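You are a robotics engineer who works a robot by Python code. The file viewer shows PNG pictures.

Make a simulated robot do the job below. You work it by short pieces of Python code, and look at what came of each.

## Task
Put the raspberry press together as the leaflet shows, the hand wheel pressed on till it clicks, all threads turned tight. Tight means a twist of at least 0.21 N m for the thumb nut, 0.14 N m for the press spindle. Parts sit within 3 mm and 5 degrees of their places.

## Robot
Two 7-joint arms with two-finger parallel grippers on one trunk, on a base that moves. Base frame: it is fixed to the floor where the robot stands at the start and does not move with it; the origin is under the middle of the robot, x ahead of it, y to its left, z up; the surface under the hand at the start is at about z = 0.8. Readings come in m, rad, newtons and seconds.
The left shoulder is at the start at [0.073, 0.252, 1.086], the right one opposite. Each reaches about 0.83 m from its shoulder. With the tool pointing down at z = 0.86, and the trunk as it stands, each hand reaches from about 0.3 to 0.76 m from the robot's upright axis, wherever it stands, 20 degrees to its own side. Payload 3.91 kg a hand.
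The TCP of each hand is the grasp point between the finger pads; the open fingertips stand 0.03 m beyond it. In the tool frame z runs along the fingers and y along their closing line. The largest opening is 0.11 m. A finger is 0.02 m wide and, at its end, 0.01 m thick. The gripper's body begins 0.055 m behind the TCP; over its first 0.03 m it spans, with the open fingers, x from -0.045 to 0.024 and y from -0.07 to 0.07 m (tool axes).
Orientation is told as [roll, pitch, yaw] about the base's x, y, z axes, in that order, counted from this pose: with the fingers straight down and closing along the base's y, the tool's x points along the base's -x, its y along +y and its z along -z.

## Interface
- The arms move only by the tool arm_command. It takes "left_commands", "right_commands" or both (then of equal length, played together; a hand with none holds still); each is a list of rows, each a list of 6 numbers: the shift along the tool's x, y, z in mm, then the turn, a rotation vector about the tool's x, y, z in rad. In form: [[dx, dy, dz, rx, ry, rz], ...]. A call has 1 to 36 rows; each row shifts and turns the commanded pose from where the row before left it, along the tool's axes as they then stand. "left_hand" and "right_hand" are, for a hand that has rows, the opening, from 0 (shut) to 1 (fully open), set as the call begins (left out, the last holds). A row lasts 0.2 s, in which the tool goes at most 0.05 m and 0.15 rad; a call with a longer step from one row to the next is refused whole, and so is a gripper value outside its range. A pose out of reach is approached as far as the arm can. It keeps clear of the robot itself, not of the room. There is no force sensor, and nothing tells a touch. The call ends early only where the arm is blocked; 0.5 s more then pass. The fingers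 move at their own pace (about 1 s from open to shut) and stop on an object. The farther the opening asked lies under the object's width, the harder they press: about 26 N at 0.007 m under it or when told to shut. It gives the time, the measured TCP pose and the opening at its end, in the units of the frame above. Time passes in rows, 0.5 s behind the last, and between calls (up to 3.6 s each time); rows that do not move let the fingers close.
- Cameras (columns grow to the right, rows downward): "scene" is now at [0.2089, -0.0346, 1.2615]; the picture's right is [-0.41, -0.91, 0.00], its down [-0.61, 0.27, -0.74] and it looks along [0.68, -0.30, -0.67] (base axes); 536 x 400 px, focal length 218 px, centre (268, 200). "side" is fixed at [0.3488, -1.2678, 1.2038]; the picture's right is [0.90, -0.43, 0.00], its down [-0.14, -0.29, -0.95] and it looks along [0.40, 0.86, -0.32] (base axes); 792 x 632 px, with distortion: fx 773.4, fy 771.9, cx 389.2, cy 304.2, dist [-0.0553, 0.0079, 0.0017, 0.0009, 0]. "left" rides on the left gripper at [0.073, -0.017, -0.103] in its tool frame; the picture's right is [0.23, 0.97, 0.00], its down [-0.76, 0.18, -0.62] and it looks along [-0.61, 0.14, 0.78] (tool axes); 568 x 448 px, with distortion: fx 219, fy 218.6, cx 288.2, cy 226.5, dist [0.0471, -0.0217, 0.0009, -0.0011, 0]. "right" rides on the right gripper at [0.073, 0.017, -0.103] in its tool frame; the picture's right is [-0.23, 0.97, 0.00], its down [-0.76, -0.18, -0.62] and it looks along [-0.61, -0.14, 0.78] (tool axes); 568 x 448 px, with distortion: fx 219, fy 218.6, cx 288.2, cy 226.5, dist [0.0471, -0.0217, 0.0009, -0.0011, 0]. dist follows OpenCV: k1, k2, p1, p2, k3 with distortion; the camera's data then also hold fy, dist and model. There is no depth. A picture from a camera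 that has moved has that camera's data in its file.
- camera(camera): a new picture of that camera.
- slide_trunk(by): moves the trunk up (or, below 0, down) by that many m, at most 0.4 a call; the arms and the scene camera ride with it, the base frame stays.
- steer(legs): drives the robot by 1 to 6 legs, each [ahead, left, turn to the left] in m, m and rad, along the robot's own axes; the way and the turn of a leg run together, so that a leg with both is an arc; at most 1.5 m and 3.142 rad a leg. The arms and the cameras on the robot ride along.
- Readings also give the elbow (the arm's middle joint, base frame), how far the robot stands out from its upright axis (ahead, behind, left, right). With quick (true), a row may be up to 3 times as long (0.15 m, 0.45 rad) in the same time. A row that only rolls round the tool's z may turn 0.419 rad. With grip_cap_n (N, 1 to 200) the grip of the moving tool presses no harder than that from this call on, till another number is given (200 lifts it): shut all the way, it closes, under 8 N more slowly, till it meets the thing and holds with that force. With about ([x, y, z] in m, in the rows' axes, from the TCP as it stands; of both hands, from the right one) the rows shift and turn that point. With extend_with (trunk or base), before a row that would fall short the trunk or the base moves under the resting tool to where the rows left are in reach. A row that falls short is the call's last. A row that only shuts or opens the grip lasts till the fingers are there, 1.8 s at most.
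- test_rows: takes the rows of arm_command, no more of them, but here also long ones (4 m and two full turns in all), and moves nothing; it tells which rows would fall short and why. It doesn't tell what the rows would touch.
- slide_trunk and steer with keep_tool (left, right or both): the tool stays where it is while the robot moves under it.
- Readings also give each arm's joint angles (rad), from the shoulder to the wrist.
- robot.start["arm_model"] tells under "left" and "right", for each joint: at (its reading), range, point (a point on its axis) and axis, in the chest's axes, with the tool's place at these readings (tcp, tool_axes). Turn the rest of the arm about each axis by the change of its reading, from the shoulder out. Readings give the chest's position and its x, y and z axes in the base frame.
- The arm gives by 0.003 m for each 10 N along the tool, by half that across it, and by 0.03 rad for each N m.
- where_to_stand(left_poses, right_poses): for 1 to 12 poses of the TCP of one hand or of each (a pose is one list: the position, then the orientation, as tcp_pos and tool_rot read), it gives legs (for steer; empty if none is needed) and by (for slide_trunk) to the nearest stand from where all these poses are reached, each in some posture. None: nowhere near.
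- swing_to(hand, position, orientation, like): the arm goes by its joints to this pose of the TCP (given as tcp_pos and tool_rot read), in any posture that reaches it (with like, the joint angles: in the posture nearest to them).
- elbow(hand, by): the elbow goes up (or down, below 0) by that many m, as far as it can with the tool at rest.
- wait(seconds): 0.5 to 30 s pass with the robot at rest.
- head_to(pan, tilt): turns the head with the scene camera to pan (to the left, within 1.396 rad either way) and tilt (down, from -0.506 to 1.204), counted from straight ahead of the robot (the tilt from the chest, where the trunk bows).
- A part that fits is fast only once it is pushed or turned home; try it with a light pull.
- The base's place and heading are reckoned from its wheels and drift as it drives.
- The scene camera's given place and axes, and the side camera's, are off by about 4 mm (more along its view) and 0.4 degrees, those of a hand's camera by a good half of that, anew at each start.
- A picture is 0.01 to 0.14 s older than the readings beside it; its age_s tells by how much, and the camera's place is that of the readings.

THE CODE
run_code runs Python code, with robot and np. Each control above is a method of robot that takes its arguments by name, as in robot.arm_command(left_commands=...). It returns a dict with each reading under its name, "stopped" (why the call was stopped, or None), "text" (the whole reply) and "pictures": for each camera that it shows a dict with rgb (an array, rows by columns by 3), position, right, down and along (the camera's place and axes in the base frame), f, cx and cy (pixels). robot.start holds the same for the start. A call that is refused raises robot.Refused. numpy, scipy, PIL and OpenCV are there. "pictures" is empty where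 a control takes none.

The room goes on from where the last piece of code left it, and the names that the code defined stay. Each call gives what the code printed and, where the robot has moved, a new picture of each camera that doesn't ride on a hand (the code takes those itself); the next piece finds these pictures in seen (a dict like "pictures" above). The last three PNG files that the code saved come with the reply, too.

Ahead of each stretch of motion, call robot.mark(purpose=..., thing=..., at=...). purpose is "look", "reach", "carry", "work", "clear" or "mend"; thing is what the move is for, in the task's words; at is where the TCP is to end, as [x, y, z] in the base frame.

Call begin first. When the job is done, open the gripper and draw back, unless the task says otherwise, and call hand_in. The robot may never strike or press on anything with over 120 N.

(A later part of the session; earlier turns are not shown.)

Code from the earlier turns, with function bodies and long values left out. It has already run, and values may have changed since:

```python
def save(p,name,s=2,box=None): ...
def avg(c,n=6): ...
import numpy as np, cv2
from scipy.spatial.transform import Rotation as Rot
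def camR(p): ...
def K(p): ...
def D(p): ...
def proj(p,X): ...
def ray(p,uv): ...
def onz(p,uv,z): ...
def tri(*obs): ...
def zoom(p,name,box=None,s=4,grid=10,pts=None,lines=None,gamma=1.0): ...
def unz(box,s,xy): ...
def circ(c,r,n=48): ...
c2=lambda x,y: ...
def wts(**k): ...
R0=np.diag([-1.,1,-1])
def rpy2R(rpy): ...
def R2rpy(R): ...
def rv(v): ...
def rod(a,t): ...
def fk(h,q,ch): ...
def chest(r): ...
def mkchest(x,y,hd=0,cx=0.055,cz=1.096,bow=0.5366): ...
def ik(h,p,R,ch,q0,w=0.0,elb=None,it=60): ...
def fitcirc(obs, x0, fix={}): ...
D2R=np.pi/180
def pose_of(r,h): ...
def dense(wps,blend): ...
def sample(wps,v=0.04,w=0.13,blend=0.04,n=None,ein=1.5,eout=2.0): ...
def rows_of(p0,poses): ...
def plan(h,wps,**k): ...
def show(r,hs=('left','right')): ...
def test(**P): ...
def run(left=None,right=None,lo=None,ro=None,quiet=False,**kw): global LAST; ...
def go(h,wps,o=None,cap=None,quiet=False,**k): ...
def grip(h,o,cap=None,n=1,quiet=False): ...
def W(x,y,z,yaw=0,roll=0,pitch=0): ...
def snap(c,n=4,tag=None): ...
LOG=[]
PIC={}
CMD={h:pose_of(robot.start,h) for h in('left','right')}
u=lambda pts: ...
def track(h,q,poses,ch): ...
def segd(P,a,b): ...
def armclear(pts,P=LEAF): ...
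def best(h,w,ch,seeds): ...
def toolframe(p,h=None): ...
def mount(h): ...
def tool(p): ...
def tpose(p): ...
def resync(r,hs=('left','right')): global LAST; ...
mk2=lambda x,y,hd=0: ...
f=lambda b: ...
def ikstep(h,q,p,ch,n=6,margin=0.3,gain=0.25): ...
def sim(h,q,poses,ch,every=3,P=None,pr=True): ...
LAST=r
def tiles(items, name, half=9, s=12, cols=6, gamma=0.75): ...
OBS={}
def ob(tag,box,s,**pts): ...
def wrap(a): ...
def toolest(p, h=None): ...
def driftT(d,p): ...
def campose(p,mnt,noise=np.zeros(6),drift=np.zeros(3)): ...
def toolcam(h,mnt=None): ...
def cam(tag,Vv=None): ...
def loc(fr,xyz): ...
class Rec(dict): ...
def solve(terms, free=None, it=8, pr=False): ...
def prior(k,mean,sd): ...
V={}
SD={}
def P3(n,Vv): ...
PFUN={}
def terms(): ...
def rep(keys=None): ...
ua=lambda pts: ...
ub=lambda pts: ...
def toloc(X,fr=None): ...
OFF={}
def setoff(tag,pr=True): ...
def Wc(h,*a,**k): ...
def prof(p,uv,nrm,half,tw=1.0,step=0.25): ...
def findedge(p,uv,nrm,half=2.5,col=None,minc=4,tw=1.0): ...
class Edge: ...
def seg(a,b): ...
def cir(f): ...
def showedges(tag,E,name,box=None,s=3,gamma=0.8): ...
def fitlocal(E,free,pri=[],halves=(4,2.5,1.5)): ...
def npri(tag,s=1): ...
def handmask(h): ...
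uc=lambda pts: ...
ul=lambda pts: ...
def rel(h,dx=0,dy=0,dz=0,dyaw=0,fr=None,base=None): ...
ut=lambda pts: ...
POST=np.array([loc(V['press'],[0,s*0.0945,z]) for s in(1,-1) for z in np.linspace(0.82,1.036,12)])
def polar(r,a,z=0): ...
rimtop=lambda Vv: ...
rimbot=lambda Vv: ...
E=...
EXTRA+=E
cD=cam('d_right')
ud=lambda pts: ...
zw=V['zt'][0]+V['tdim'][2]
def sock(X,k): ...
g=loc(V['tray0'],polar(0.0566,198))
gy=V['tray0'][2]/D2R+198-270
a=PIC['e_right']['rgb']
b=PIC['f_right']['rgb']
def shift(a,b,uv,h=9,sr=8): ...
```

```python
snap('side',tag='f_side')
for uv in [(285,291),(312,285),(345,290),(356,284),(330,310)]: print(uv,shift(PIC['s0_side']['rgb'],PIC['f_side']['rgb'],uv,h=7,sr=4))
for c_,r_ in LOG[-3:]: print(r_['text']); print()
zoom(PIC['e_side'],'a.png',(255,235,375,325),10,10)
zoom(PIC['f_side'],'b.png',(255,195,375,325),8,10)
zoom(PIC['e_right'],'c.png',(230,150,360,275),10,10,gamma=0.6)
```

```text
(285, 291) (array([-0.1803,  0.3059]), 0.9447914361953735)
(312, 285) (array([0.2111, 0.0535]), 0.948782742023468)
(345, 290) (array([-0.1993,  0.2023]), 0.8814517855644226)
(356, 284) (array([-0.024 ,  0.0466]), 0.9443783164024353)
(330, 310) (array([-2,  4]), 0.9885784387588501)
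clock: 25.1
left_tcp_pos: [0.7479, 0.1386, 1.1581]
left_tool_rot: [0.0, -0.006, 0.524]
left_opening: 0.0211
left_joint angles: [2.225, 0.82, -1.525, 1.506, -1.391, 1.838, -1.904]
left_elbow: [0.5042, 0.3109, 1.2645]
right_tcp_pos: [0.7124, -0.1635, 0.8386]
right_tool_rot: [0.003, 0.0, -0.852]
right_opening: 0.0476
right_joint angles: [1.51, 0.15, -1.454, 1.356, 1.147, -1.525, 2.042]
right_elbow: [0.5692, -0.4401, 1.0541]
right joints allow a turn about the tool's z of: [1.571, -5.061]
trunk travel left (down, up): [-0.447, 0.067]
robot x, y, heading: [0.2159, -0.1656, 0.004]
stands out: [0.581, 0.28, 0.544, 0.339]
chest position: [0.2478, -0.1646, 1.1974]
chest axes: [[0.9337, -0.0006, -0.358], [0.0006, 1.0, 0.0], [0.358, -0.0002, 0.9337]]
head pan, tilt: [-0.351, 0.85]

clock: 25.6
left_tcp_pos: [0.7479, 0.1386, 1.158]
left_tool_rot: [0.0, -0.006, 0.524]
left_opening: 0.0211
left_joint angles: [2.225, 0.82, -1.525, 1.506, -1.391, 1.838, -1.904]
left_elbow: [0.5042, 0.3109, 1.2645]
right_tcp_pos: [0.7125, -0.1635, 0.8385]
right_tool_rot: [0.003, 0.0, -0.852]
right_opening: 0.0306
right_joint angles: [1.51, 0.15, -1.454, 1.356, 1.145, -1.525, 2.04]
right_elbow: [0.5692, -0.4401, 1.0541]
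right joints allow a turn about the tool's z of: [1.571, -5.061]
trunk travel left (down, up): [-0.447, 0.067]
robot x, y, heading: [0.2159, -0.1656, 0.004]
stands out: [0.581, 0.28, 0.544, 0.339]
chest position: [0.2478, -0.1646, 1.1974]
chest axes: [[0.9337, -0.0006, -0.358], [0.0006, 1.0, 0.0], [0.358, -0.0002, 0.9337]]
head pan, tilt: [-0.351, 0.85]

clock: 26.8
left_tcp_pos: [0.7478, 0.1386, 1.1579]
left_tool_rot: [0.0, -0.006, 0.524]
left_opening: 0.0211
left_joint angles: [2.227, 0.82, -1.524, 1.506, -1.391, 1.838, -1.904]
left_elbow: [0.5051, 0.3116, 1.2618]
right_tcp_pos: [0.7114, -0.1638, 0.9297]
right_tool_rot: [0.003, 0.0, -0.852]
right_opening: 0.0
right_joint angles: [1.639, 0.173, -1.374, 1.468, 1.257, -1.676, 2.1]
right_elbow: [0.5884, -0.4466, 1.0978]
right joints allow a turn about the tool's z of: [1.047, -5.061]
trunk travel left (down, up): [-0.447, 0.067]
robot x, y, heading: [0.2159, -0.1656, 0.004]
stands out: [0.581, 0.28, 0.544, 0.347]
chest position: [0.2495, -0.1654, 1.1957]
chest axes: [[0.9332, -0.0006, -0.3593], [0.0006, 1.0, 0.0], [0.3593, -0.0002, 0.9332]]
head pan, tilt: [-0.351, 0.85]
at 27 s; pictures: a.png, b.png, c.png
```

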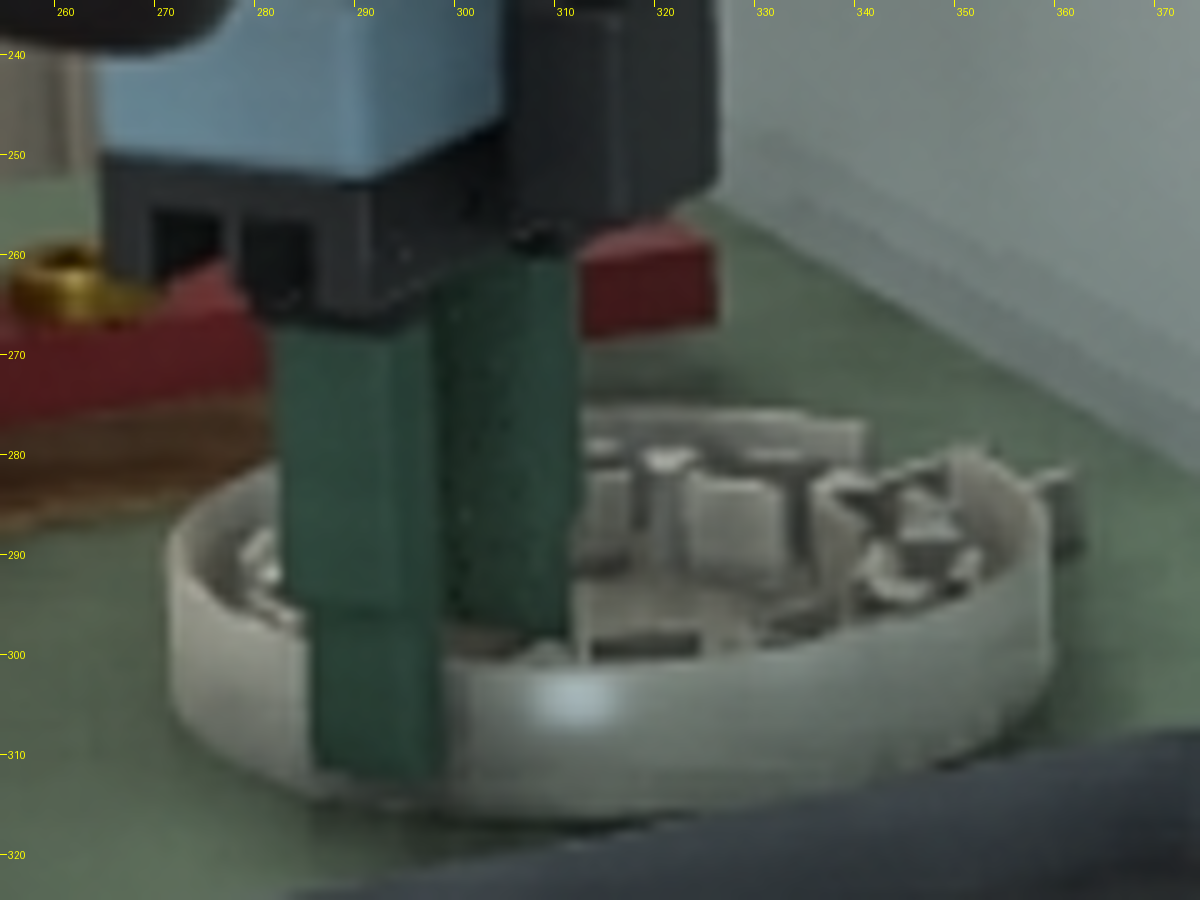

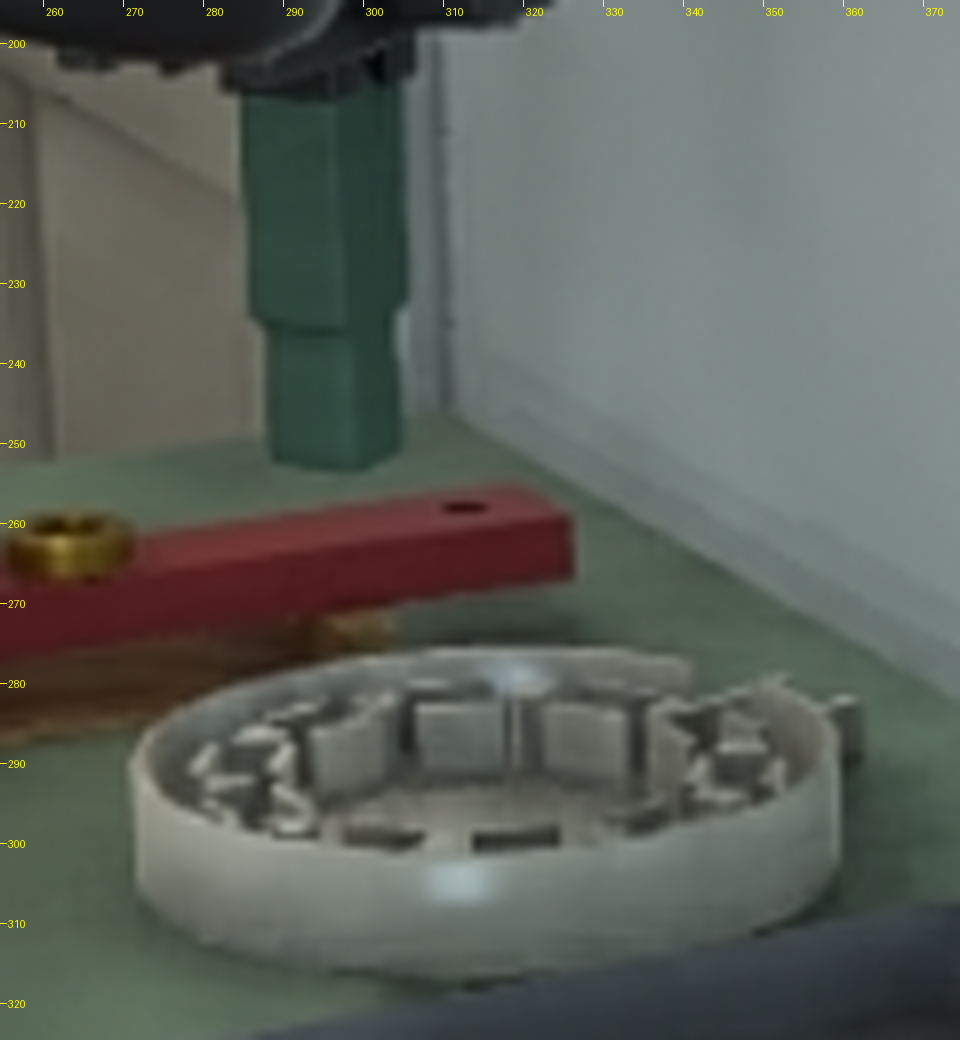

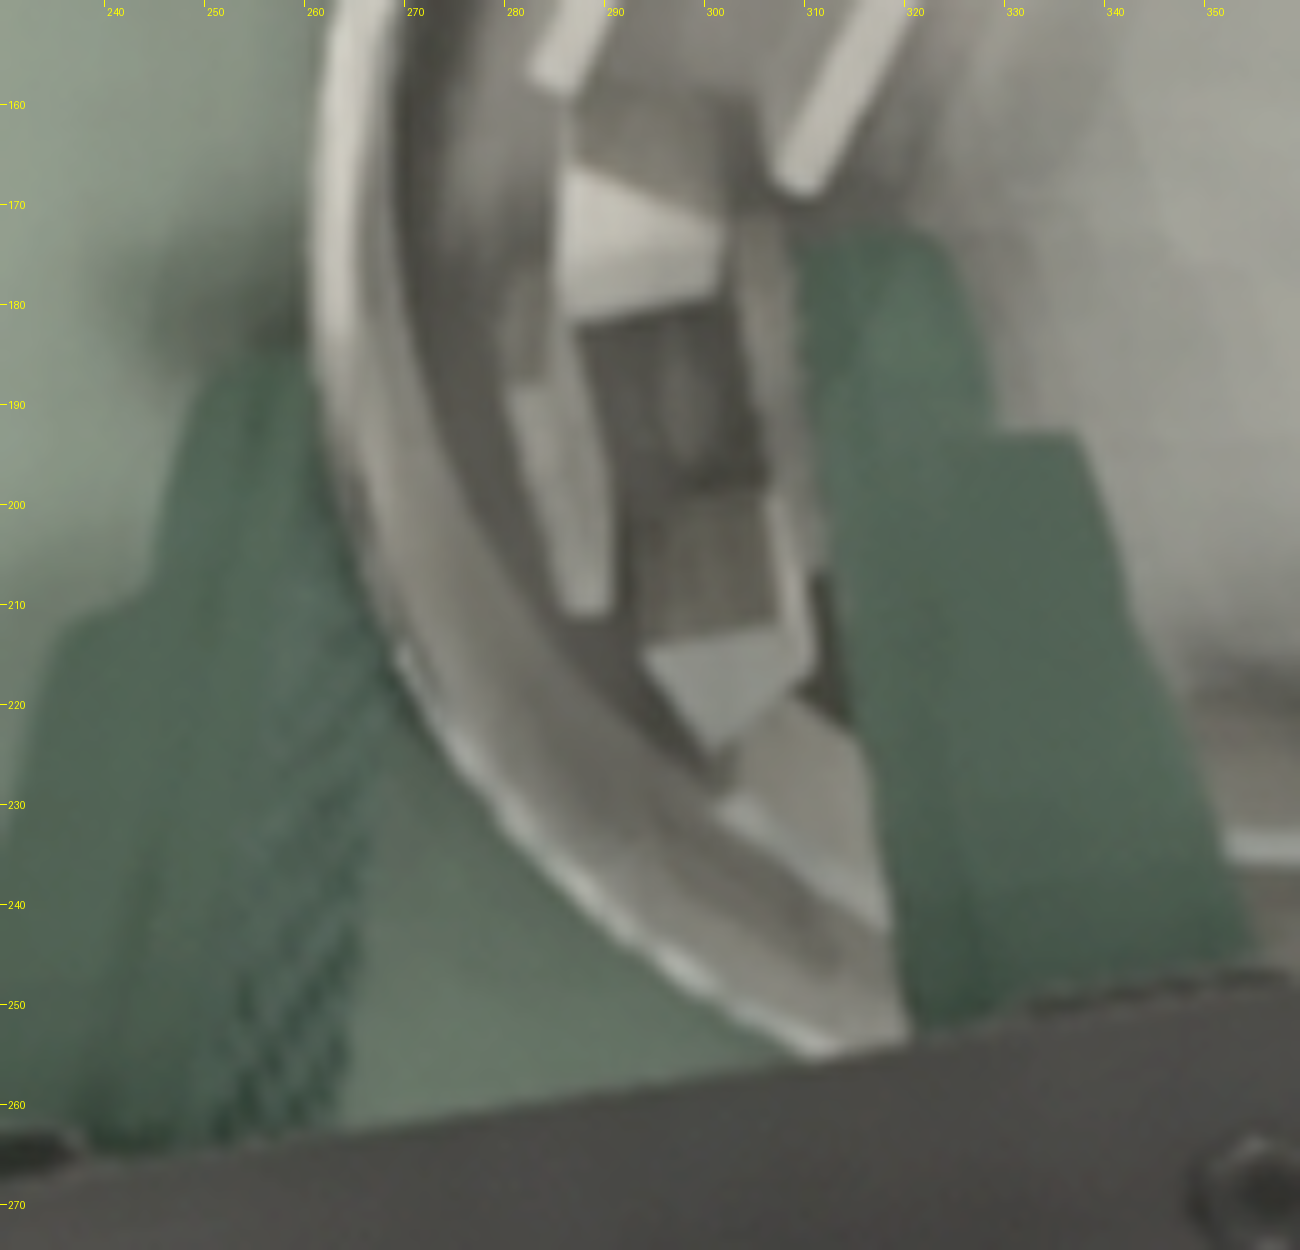

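```python
ob('e_right0',(220,30),4,t0o0=(1065,520),t0o1=(1051,271),t0o2=(821,127),t0o3=(492,213),t0o4=(286,453),t0o9=(925,727),t0i0=(944,543),t0i1=(921,375),t0i2=(759,286),t0i3=(538,345),t0i4=(384,498),t0i9=(852,698),t0i8=(707,792))
solve(terms(),pr=True); rep(['m_right','tray0','tdim','zt','n_e_right0'])
cE=cam('e_right0'); ue=lambda pts:unz((220,30),4,pts)
def zat(c,uv,X):
    zs=np.linspace(0.78,0.84,601); d=[np.linalg.norm(proj(c,[X[0],X[1],z])-uv) for z in zs]; k=int(np.argmin(d)); return round(zs[k],4),round(d[k],2)
def wallpt(k,r,t,fr='tray0'): return loc(V[fr],rv([0,0,(18+36*k)*D2R])@[r,t,0])
for k,r_,t_,uv in [(9,.0412,.009,(843,608)),(9,.0412,-.009,(770,692)),(0,.0412,.009,(882,457)),(0,.0412,-.009,(862,548)),(8,.0412,-.009,(628,762)),(3,.0597,.009,(404,232)),(3,.0597,-.009,(527,146)),(3,.0442,-.009,(572,268))]:
    print(k,zat(cE,ue(uv),wallpt(k,r_,t_)))
# tray now, from the last picture
V['tray1']=V['tray0'].copy(); tg='f_right'; pri=[npri(tg)]
uf=lambda pts:unz((220,10),4,pts)
obs={('o',0):(773,443),('o',1):(735,278),('o',2):(585,189),('o',3):(396,244),('o',4):(275,400),('o',5):(261,566),('o',7):(452,730),('o',8):(586,701),('o',9):(708,600),('i',0):(700,458),('i',1):(668,346),('i',2):(560,289),('i',3):(429,325),('i',4):(340,430),('i',5):(325,553),('i',7):(463,679),('i',8):(568,656),('i',9):(657,577)}
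def trayres(tag,obs,key,z):
    return lambda Vv:np.concatenate([(proj(cam(tag,Vv),loc(Vv[key],polar(Vv['tdim'][0 if s=='i' else 1],18+36*k,z(Vv)+Vv['tdim'][2])))-uv)/0.45 for (s,k),uv in obs.items()])
f_=trayres(tg,{k:uf(v) for k,v in obs.items()},'tray1',lambda Vv:Vv['zt'][0])
solve([f_]+pri,free=['tray1','n_'+tg]); print(V['tray0'],V['tray1'],V['n_'+tg],f_(V).std()); setoff(tg)
```

```text
cost 114.7 n 462 unknown 161
m_right [ 0.0012  0.0008 -0.0008 -0.0008 -0.0024 -0.0054] +- [0.4 0.4 0.6 1.6 1.5 1.4]
tray0 [ 0.7547 -0.1269  0.4046] +- [0.9 0.8 2.1]
tdim [0.0428 0.0583 0.0202 0.0724 0.0225] +- [0.2 0.3 1.  0.6 1. ]
zt [0.799] +- [0.6]
n_e_right0 [-0.0004  0.0002  0.0007  0.0002 -0.      0.0001] +- [0.4 0.4 0.5 1.  1.  0.9]
9 (np.float64(0.805), np.float64(0.05))
9 (np.float64(0.8058), np.float64(0.54))
0 (np.float64(0.8036), np.float64(2.19))
0 (np.float64(0.8016), np.float64(1.65))
8 (np.float64(0.8057), np.float64(0.41))
3 (np.float64(0.805), np.float64(0.65))
3 (np.float64(0.8022), np.float64(0.65))
3 (np.float64(0.8044), np.float64(0.11))
[ 0.7547 -0.1269  0.4046] [ 0.7538 -0.1287  0.4086] [-0.      0.     -0.0001  0.     -0.0001  0.    ] 0.6756334172079376
off right [ 1.8 -4.   0.9  3.1  2.9  3.2]
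at 27 s; pictures: none, as the robot has not moved
```

```python
ty=V['tray1'][2]/D2R+162-270; c=V['tray1'][:2]; print(ty)
pr=plan('right',[Wc('right',c[0],c[1],0.885,ty),Wc('right',c[0],c[1],0.8362,ty)],v=0.025,blend=0.025,eout=3)
test(right=pr); sim('right',LAST['right_joint angles'],pr,chest(LAST))
robot.mark(purpose='mend',thing='juice tray',at=[float(x) for x in pr[-1][:3]])
r=run(right=pr,ro=0.046)
snap('right',tag='g_right0')
r=grip('right',0.08,cap=200)
for c_ in ('right','side'): snap(c_,tag='g_'+c_)
zoom(PIC['g_right0'],'a.png',(130,30,450,290),4,10,gamma=1);zoom(PIC['g_right'],'b.png',(130,30,450,290),4,10,gamma=1)
```

```text
-84.59019733543442
right 9 every row is in reach
  2 [ 0.729 -0.146  0.909] -65 q [ 1.61  0.09 -1.37  1.32  1.21 -1.65  2.31] elb [ 0.586 -0.419  1.087] err 0.0 clear 0.111
  5 [ 0.751 -0.125  0.87 ] -84 q [ 1.56 -0.02 -1.37  1.08  1.15 -1.57  2.53] elb [ 0.579 -0.38   1.073] err 0.0 clear 0.084
  8 [ 0.752 -0.125  0.835] -85 q [ 1.52 -0.05 -1.4   1.01  1.12 -1.51  2.51] elb [ 0.573 -0.373  1.059] err 0.0 clear 0.073
  min clear 0.073 max err 0.0
right tcp [ 0.7532 -0.1254  0.8368] rpy [ -0.06  -0.17 -84.63] err mm [ 1.2 -0.7  1.5] mrad [ 2. -0.  3.] open 0.0461 q [ 1.52 -0.05 -1.38  1.    1.1  -1.51  2.5 ] elb [0.572, -0.3714, 1.0602]
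t 29.1 stopped None base [0.2159, -0.1656, 0.004] chest [0.2475, -0.1647, 1.1968] 0.366
right tcp [ 0.7532 -0.1253  0.8367] rpy [ -0.06  -0.17 -84.63] err mm [ 1.2 -0.6  1.4] mrad [ 2. -0.  3.] open 0.0655 q [ 1.52 -0.05 -1.38  1.    1.1  -1.51  2.5 ] elb [0.572, -0.3714, 1.0602]
t 34.2 stopped None base [0.2159, -0.1656, 0.004] chest [0.2476, -0.1646, 1.1968] 0.366
at 38 s; pictures: scene, side, a.png, b.png
```

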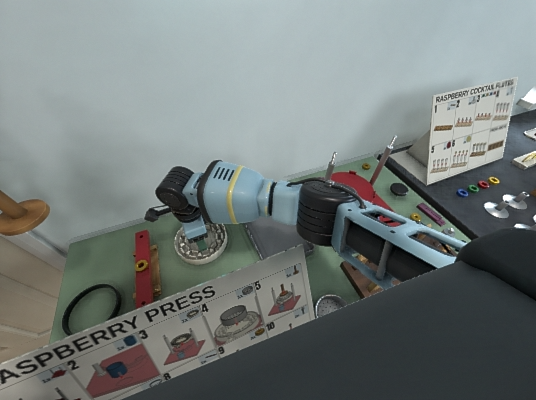

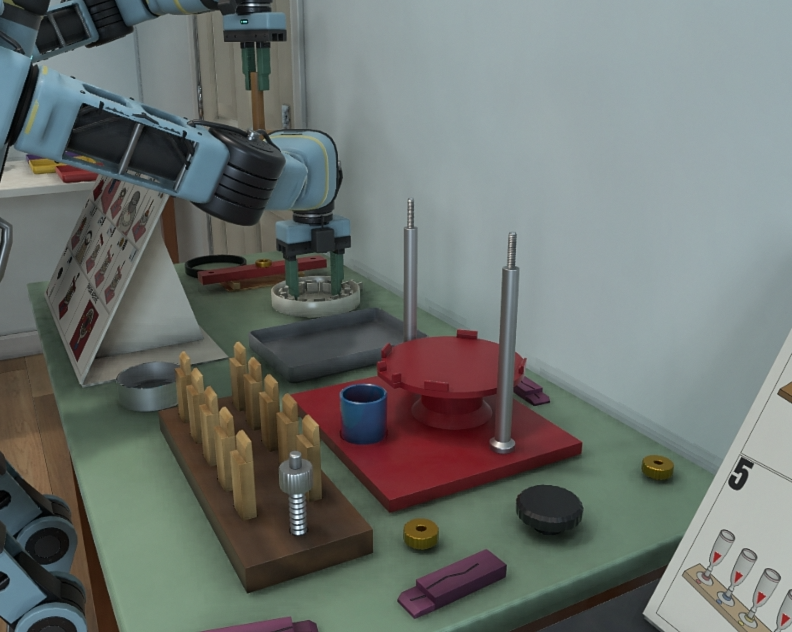

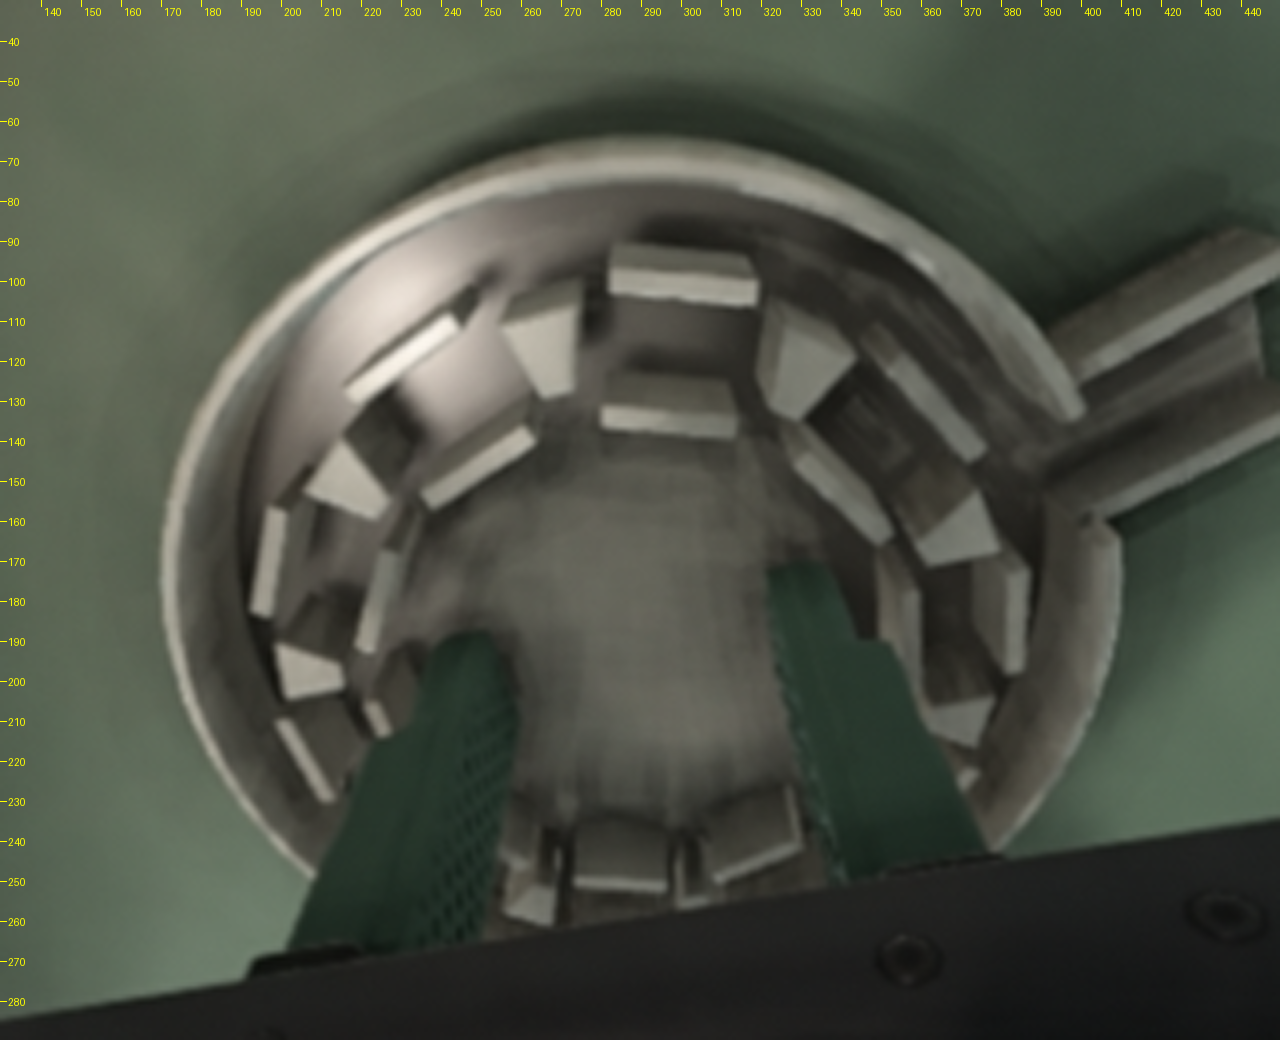

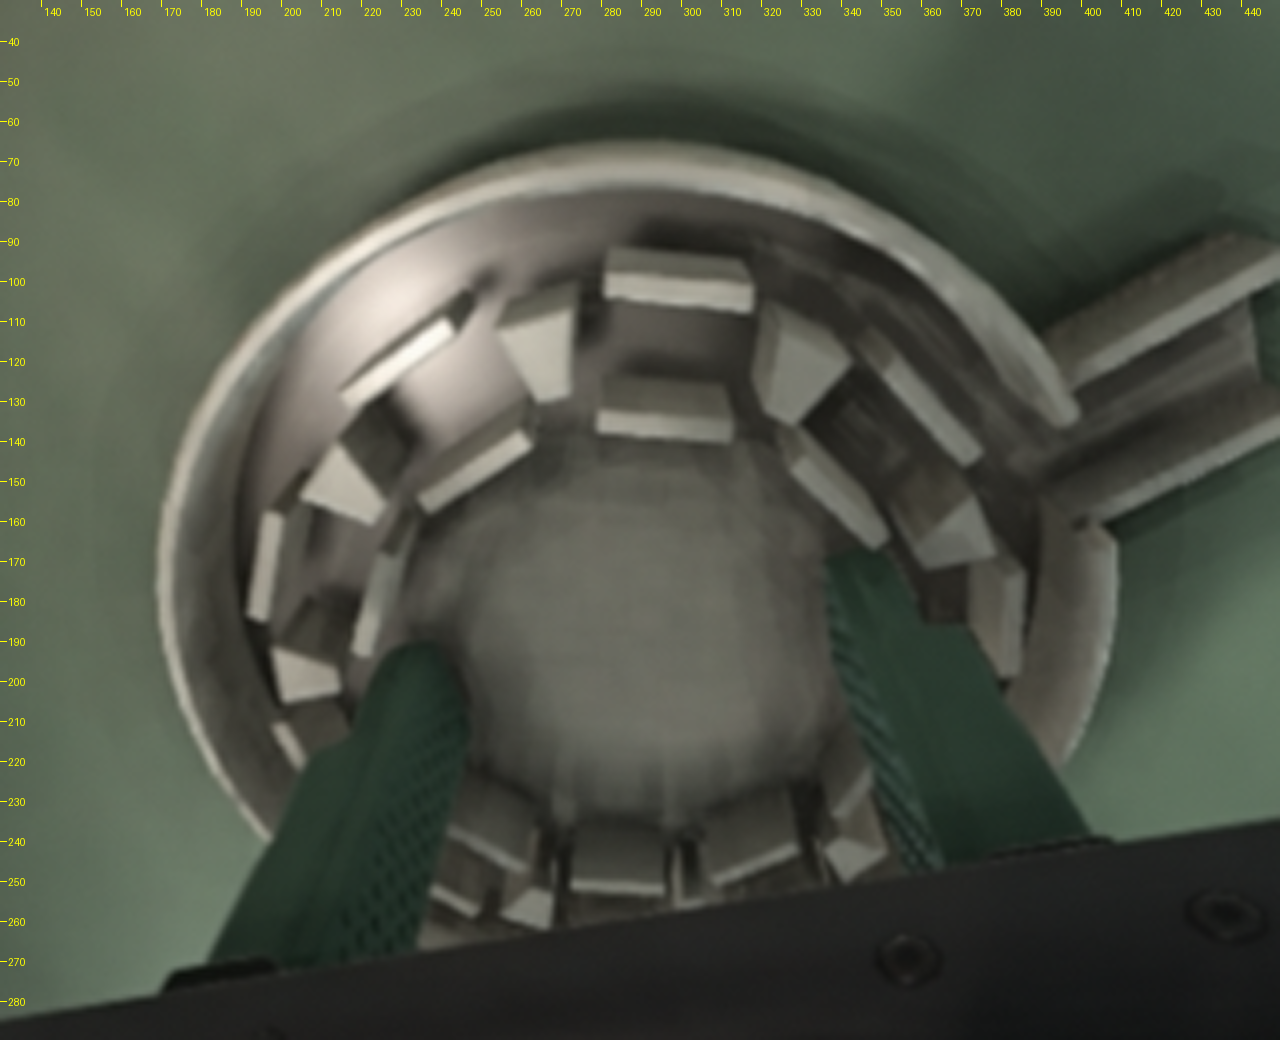

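```python
snap('scene',tag='g_scene')
for uv in [(85,378),(160,222),(226,356),(70,290),(92,330)]: print('side',uv,shift(PIC['s0_side']['rgb'],PIC['g_side']['rgb'],uv,h=7,sr=4))
for uv in [(298,250),(297,272),(246,292),(192,314),(130,340),(140,265),(102,257)]: print('scene',uv,shift(PIC['d_scene']['rgb'],PIC['g_scene']['rgb'],uv,h=7,sr=4))
print(LAST['text'])
zoom(PIC['g_scene'],'a.png',(220,160,380,290),8,10);zoom(PIC['g_side'],'b.png',(100,100,380,330),5,10)
```

```text
side (85, 378) (array([ 0.784, -0.363]), 0.9314467310905457)
side (160, 222) (array([1.1165, 0.0862]), 0.9748415946960449)
side (226, 356) (array([-0.8636,  0.3419]), 0.7864243984222412)
side (70, 290) (array([-0.0033, -0.0305]), 0.9958115816116333)
side (92, 330) (array([0.0187, 0.0275]), 0.9998148083686829)
scene (298, 250) (array([-0.6344, -1.0997]), 0.9263260960578918)
scene (297, 272) (array([-0.0145,  0.0021]), 0.9927584528923035)
scene (246, 292) (array([-0.026 ,  0.0092]), 0.9978538751602173)
scene (192, 314) (array([0.0304, 0.082 ]), 0.9983013868331909)
scene (130, 340) (array([0.002 , 0.0718]), 0.9991455078125)
scene (140, 265) (array([-0.0028, -0.0121]), 0.9980694055557251)
scene (102, 257) (array([ 0.0442, -0.3086]), 0.9770821928977966)
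clock: 34.2
left_tcp_pos: [0.7479, 0.1386, 1.158]
left_tool_rot: [0.0, -0.006, 0.524]
left_opening: 0.0211
left_joint angles: [2.225, 0.82, -1.525, 1.506, -1.391, 1.838, -1.904]
left_elbow: [0.5057, 0.3112, 1.2608]
right_tcp_pos: [0.7532, -0.1253, 0.8367]
right_tool_rot: [-0.001, -0.003, -1.477]
right_opening: 0.0655
right_joint angles: [1.515, -0.051, -1.384, 0.998, 1.105, -1.511, 2.501]
right_elbow: [0.572, -0.3714, 1.0602]
right joints allow a turn about the tool's z of: [0.524, -5.411]
trunk travel left (down, up): [-0.447, 0.067]
robot x, y, heading: [0.2159, -0.1656, 0.004]
stands out: [0.592, 0.28, 0.544, 0.31]
chest position: [0.2476, -0.1646, 1.1968]
chest axes: [[0.9337, -0.0006, -0.3581], [0.0006, 1.0, 0.0], [0.3581, -0.0002, 0.9337]]
head pan, tilt: [-0.351, 0.85]
at 41 s; pictures: a.png, b.png
```

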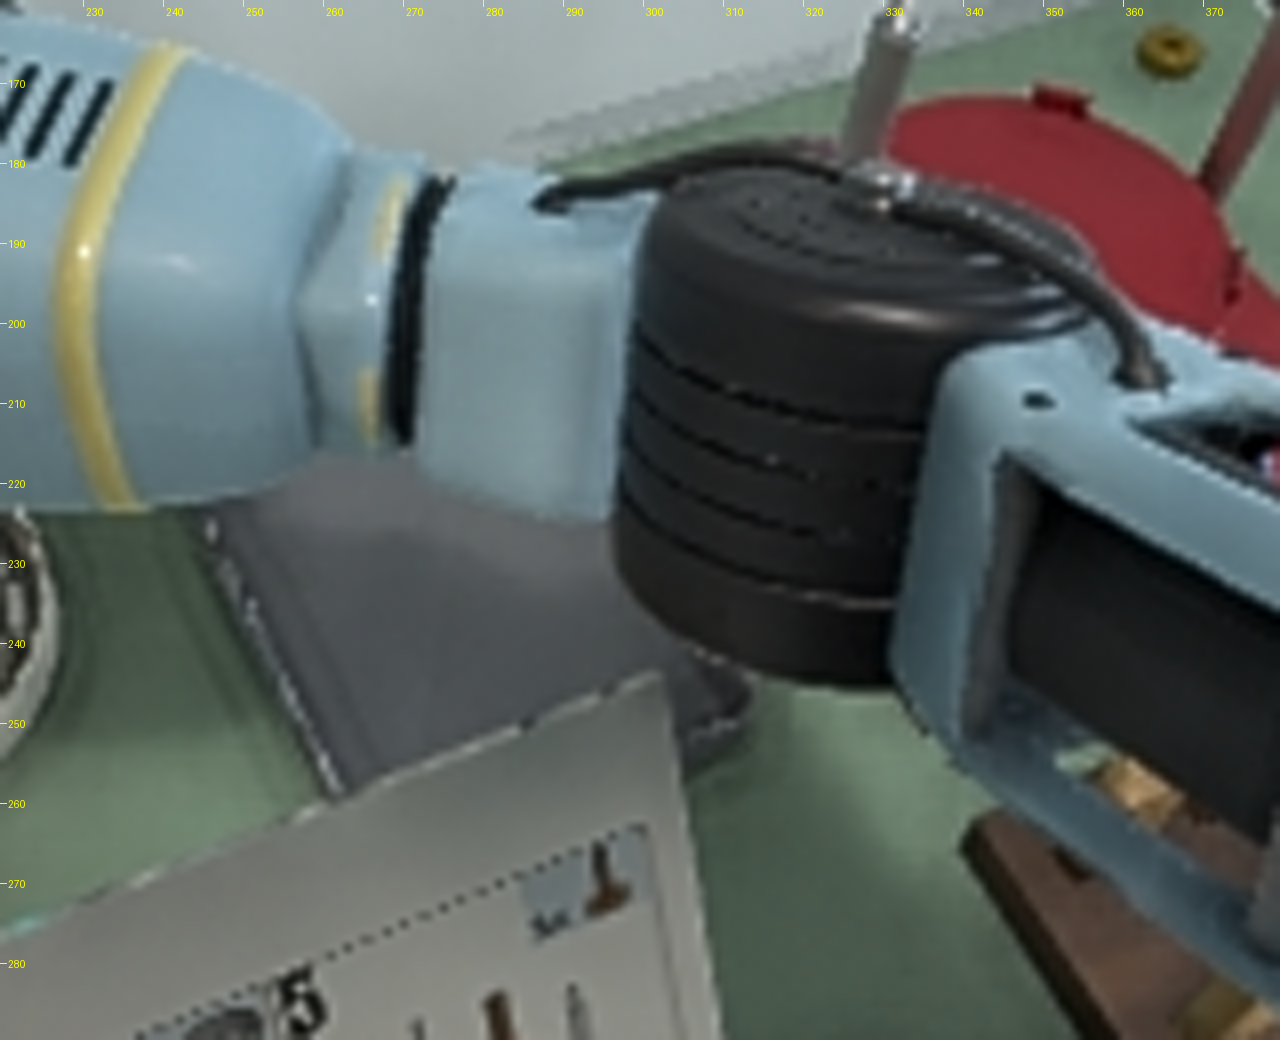

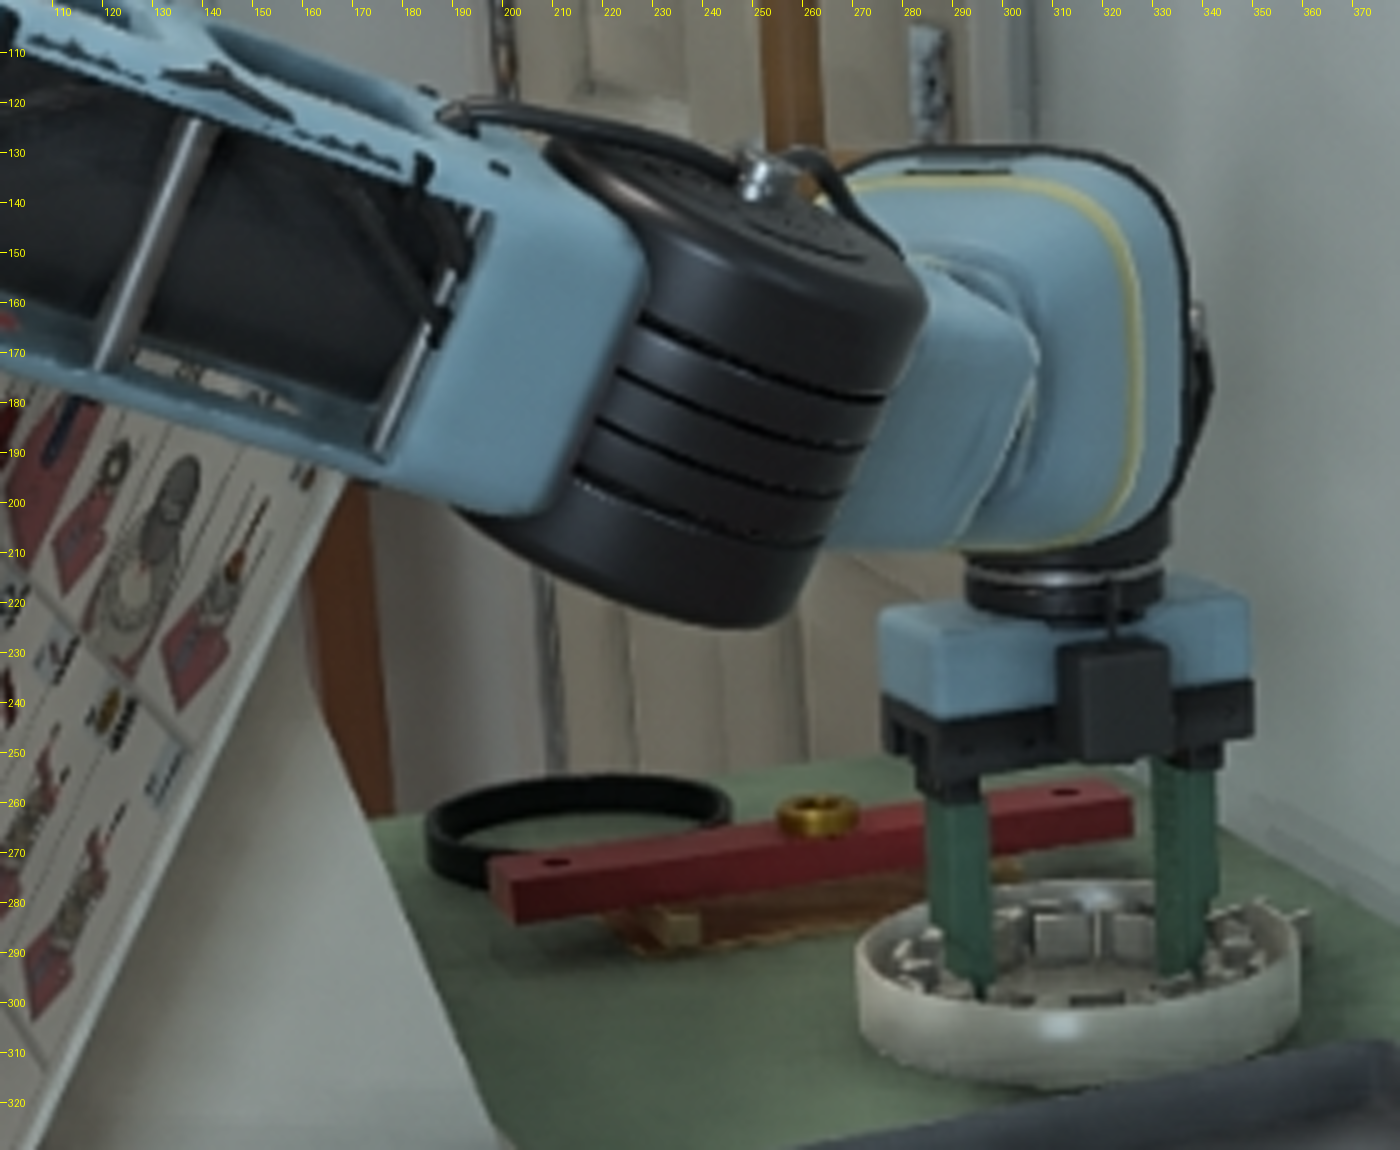

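```python
robot.mark(purpose='carry',thing='juice tray',at=[0.743,-0.596,0.94])
r=go('right',[rel('right',dz=0.035)],v=0.012,eout=1)
snap('right',tag='h_right'); snap('side',tag='h_side')
a=PIC['g_right']['rgb'];b=PIC['h_right']['rgb']
for uv in [(264,119),(330,122),(368,164),(215,151),(205,198),(262,255)]: print(uv,shift(a,b,uv))
zoom(b,'b.png',(130,30,450,290),4,10,gamma=1)
```

```text
right tcp [ 0.7544 -0.126   0.8717] rpy [ -0.06  -0.17 -84.68] err mm [ 2.4 -1.3  1.4] mrad [ 2. -0.  2.] open 0.0655 q [ 1.57 -0.03 -1.38  1.07  1.15 -1.57  2.54] elb [0.5779, -0.3805, 1.0744]
t 43.3 stopped None base [0.2159, -0.1656, 0.004] chest [0.2481, -0.1641, 1.1956] 0.368
(264, 119) (array([ 0.0769, -0.0221]), 0.9988983869552612)
(330, 122) (array([0.1433, 0.1049]), 0.9969380497932434)
(368, 164) (array([-0.0536,  0.1285]), 0.9955742359161377)
(215, 151) (array([-0.0955,  0.0587]), 0.9978705048561096)
(205, 198) (array([-0.0579, -0.0261]), 0.9983416199684143)
(262, 255) (array([ 0.0822, -0.0332]), 0.9916077256202698)
at 47 s; pictures: scene, side, b.png
```

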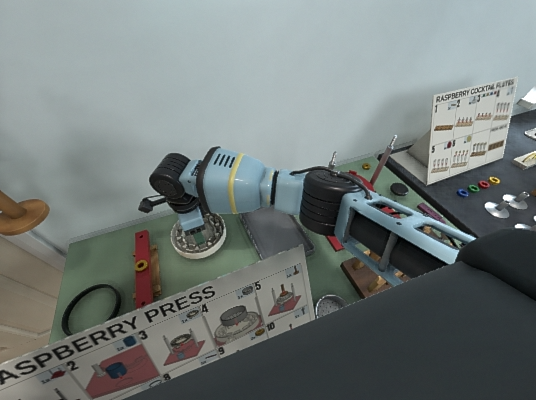

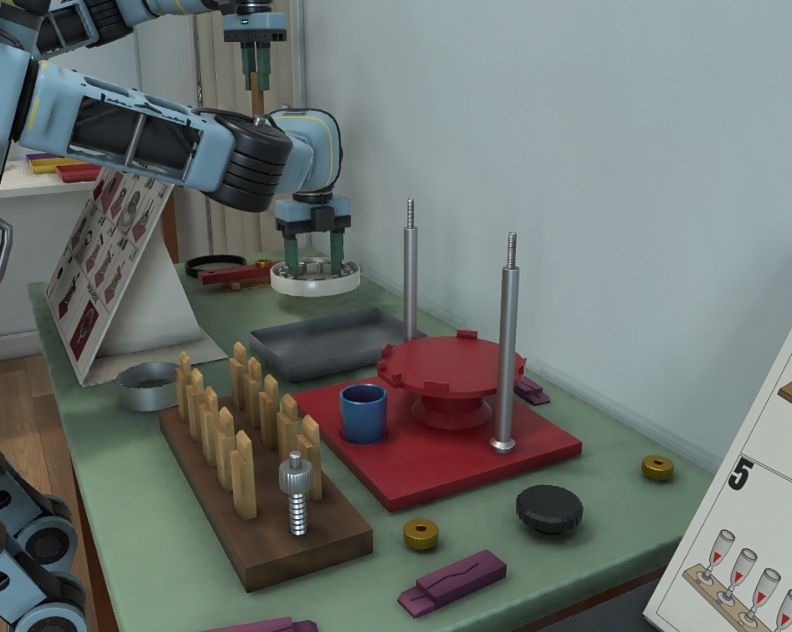

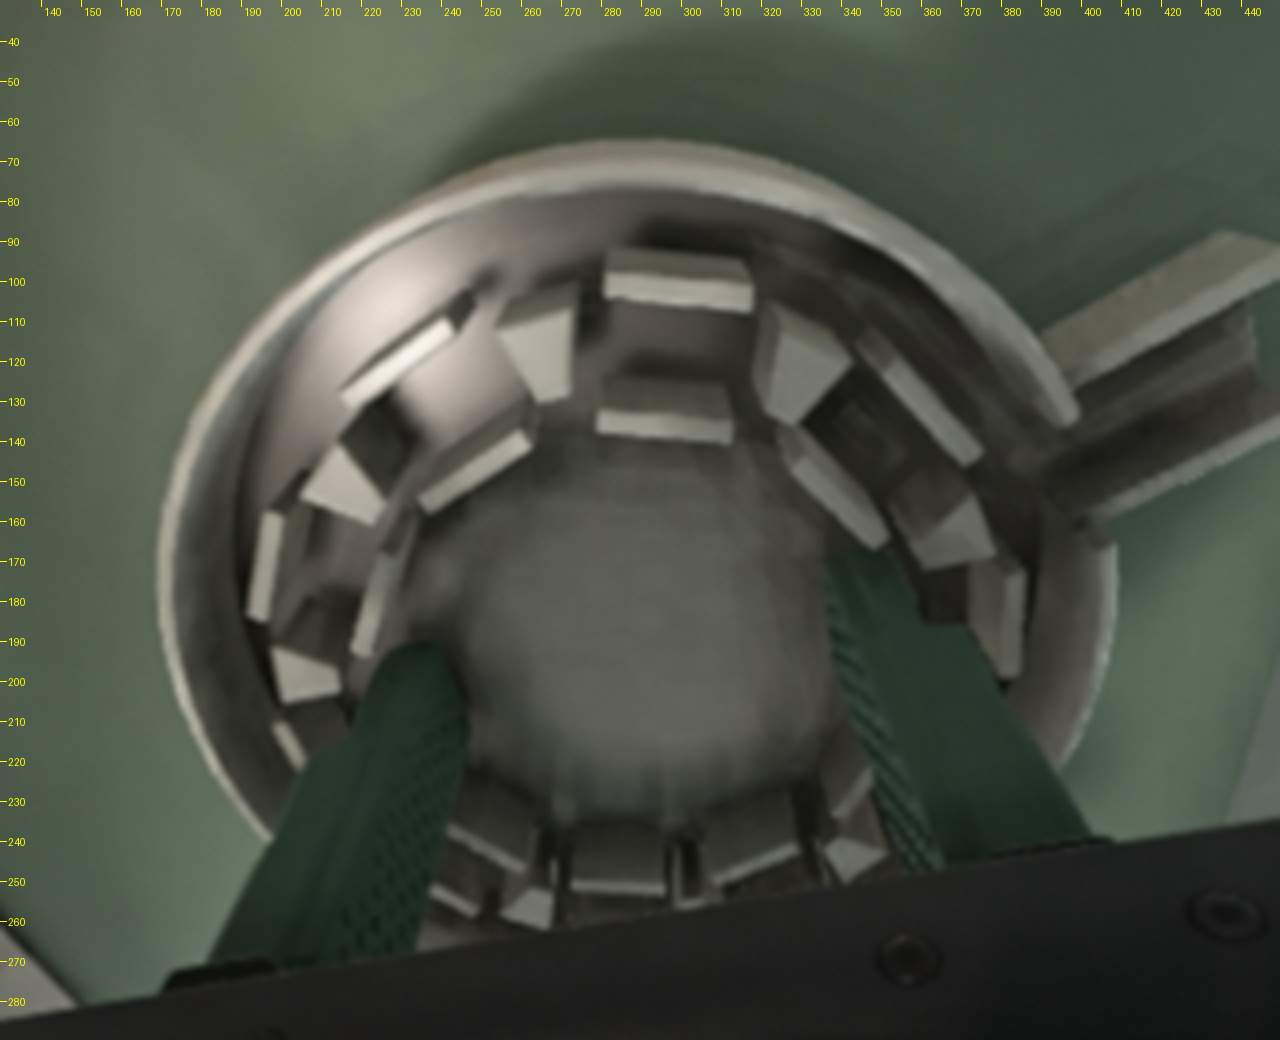

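```python
ug=lambda pts:unz((130,30),4,pts)
obsg={('o',0):(930,412),('o',1):(679,292),('o',2):(397,361),('o',3):(264,566),('i',0):(838,502),('i',1):(664,428),('i',2):(475,472),('i',3):(374,604),('i',6):(618,887),('i',7):(752,864),('o',9):(1013,623)}
def intool(x6,X): return x6[:3]+np.asarray(X)@(R0@Rot.from_euler('xyz',x6[3:]).as_matrix()).T
V['trayT']=np.array([0,0,0.037,0,0,108*D2R])
fT=lambda Vv:np.concatenate([(proj(toolcam('right',Vv['m_right']),intool(Vv['trayT'],polar(Vv['tdim'][0 if s=='i' else 1],18+36*k,Vv['tdim'][2])))-ug(uv))/0.45 for (s,k),uv in obsg.items()])
solve([fT],free=['trayT']); print(V['trayT'],np.degrees(V['trayT'][3:]),fT(V).std(),SD['trayT'])
def toolfor(x6,pos,yaw):
    # upright tool pose that puts the held thing's origin at pos with its yaw (rad)
    ty=yaw-x6[5]; R=rpy2R([0,0,ty]); return np.r_[np.asarray(pos)-R@x6[:3],0,0,ty]
cS=cam('s0_side'); x,e=fitcirc([(cS,unz((365,315),9,[(300,265),(450,218),(600,197),(750,190),(1050,215),(1190,258),(1360,335),(1180,655),(1000,686),(850,695),(480,660),(370,630)]))],[*V['press'][:2],.875,.078],{'x':V['press'][0],'y':V['press'][1]}); ZP=x[2]; print('ZP',ZP)
goal=toolfor(V['trayT'],[*V['press'][:2],ZP],V['press'][2]+np.pi); print(goal,goal[5]/D2R)
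OFF['right']=np.array([0.0012,-0.003,0.001,0.001,0,0.001])
G=lambda dz,dx=0,dy=0,dyaw=0:goal+np.array([dx,dy,dz,0,0,dyaw*D2R])-OFF['right']
c0=CMD['right']
pr=plan('right',[rel('right',0,-0.01,0.10),np.r_[0.742,-0.33,1.105,0,0,-20*D2R],G(0.197),G(0.045)],blend=[0.06,0.08,0.03],v=0.035,w=0.14)
print(len(pr)); q=sim('right',LAST['right_joint angles'],pr,chest(LAST)); sim('right',LAST['right_joint angles'],pr,chest(LAST),P=POST,pr=False); test(right=pr)
print(np.c_[pr[:,:3],pr[:,5]/D2R][-14:])
```

```text
[-0.0014 -0.0003  0.0367 -0.001   0.0084  1.8864] [ -0.0548   0.4824 108.0816] 0.7854914963406624 [0.0002 0.0002 0.0003 0.0057 0.007  0.0024]
ZP 0.8723071835097449
[ 0.7424 -0.5971  0.909   0.      0.      1.3028] 74.64668057002243
28
  2 [ 0.752 -0.137  0.947] -83 q [ 1.67  0.03 -1.31  1.2   1.23 -1.7   2.56] elb [ 0.59  -0.398  1.108] err 0.0 clear 0.111
  5 [ 0.749 -0.203  1.017] -62 q [ 1.79  0.23 -1.3   1.4   1.39 -1.78  2.22] elb [ 0.595 -0.464  1.149] err 0.0 clear 0.173
  8 [ 0.745 -0.275  1.067] -38 q [ 1.91  0.43 -1.33  1.53  1.54 -1.8   1.76] elb [ 0.582 -0.527  1.187] err 0.0 clear 0.225
  11 [ 0.743 -0.345  1.097] -14 q [ 2.01  0.6  -1.38  1.59  1.64 -1.8   1.25] elb [ 0.556 -0.58   1.215] err 0.0 clear 0.26
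  14 [ 0.742 -0.413  1.105] 10 q [ 2.06  0.76 -1.43  1.61  1.67 -1.79  0.7 ] elb [ 0.527 -0.623  1.225] err 0.0 clear 0.281
  17 [ 0.742 -0.48   1.105] 34 q [ 2.1   0.89 -1.48  1.59  1.68 -1.78  0.13] elb [ 0.497 -0.655  1.228] err 0.0 clear 0.293
  20 [ 0.741 -0.547  1.105] 58 q [ 2.13  0.99 -1.53  1.53  1.67 -1.78 -0.45] elb [ 0.47  -0.678  1.229] err 0.0 clear 0.299
  23 [ 0.741 -0.594  1.058] 75 q [ 2.07  1.07 -1.58  1.5   1.63 -1.68 -0.87] elb [ 0.451 -0.694  1.213] err 0.0 clear 0.302
  26 [ 0.741 -0.594  0.962] 75 q [ 1.91  1.08 -1.64  1.51  1.56 -1.47 -0.87] elb [ 0.451 -0.695  1.181] err 0.0 clear 0.3
  27 [ 0.741 -0.594  0.953] 75 q [ 1.9   1.07 -1.65  1.5   1.56 -1.46 -0.87] elb [ 0.451 -0.694  1.178] err 0.0 clear 0.3
  min clear 0.086 max err 0.0
  min clear 0.142 max err 0.0
right 28 every row is in reach
[[ 0.7417 -0.4129  1.105   9.6773]
 [ 0.7417 -0.4351  1.105  17.659 ]
 [ 0.7416 -0.4574  1.105  25.6408]
 [ 0.7415 -0.4797  1.105  33.6226]
 [ 0.7415 -0.502   1.105  41.6044]
 [ 0.7414 -0.5243  1.105  49.5861]
 [ 0.7413 -0.5466  1.105  57.5679]
 [ 0.7413 -0.5689  1.1048 65.5497]
 [ 0.7412 -0.5907  1.0918 73.3628]
 [ 0.7412 -0.5941  1.0575 74.5894]
 [ 0.7412 -0.5941  1.0227 74.5894]
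 [ 0.7412 -0.5941  0.9879 74.5894]
 [ 0.7412 -0.5941  0.9617 74.5894]
 [ 0.7412 -0.5941  0.953  74.5894]]
at 50 s; pictures: scene, side
```

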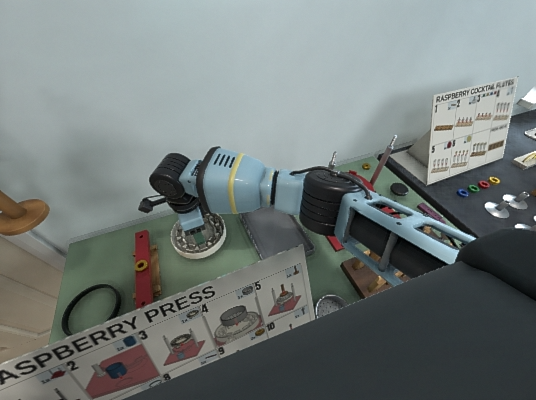

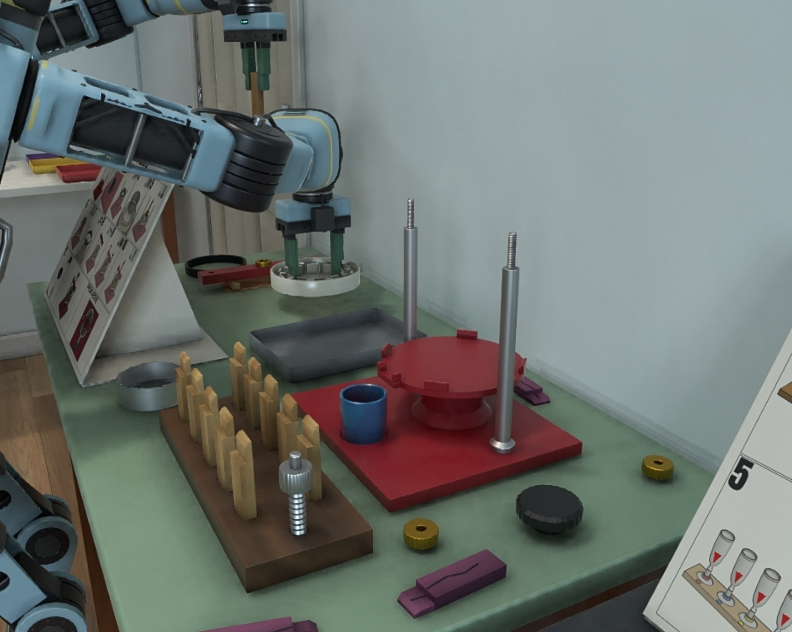

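```python
s1=plan('right',[rel('right',0,-0.01,0.10),np.r_[0.742,-0.33,1.105,0,0,-20*D2R],G(0.197)],blend=[0.06,0.08],v=0.035,w=0.145)
s2=sample([s1[-1],G(0.022)],v=0.03,ein=2,eout=2.5)
pr=np.r_[s1,s2]; print(len(pr))
r=run(right=pr)
snap('right',tag='i_right'); snap('side',tag='i_side')
a=PIC['g_right']['rgb'];b=PIC['i_right']['rgb']
for uv in [(264,119),(330,122),(368,164),(215,151),(205,198),(262,255)]: print(uv,shift(a,b,uv))
zoom(b,'a.png',(0,0,568,320),2.8,50,gamma=0.9);zoom(PIC['i_side'],'b.png',(330,270,550,430),7,10,gamma=0.8)
```

```text
33
right tcp [ 0.7405 -0.5951  0.9314] rpy [ 0.   -0.17 74.43] err mm [-0.7 -1.   1.4] mrad [ 1. -3. -3.] open 0.0655 q [ 1.71  1.06 -1.44  1.49  1.47 -1.48 -0.88] elb [0.4493, -0.6944, 1.1501]
t 58.5 stopped None base [0.2159, -0.1656, 0.004] chest [0.2481, -0.1643, 1.1958] 0.368
(264, 119) (array([ 1.3203, -0.9706]), 0.8281652331352234)
(330, 122) (array([0.2895, 0.9278]), 0.8781628608703613)
(368, 164) (array([0.384 , 0.3217]), 0.8562955856323242)
(215, 151) (array([ 0.6251, -0.0565]), 0.9450185894966125)
(205, 198) (array([-0.3153, -0.2117]), 0.972968578338623)
(262, 255) (array([ 0.4628, -0.0489]), 0.8554337024688721)
at 63 s; pictures: scene, side, a.png, b.png
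```

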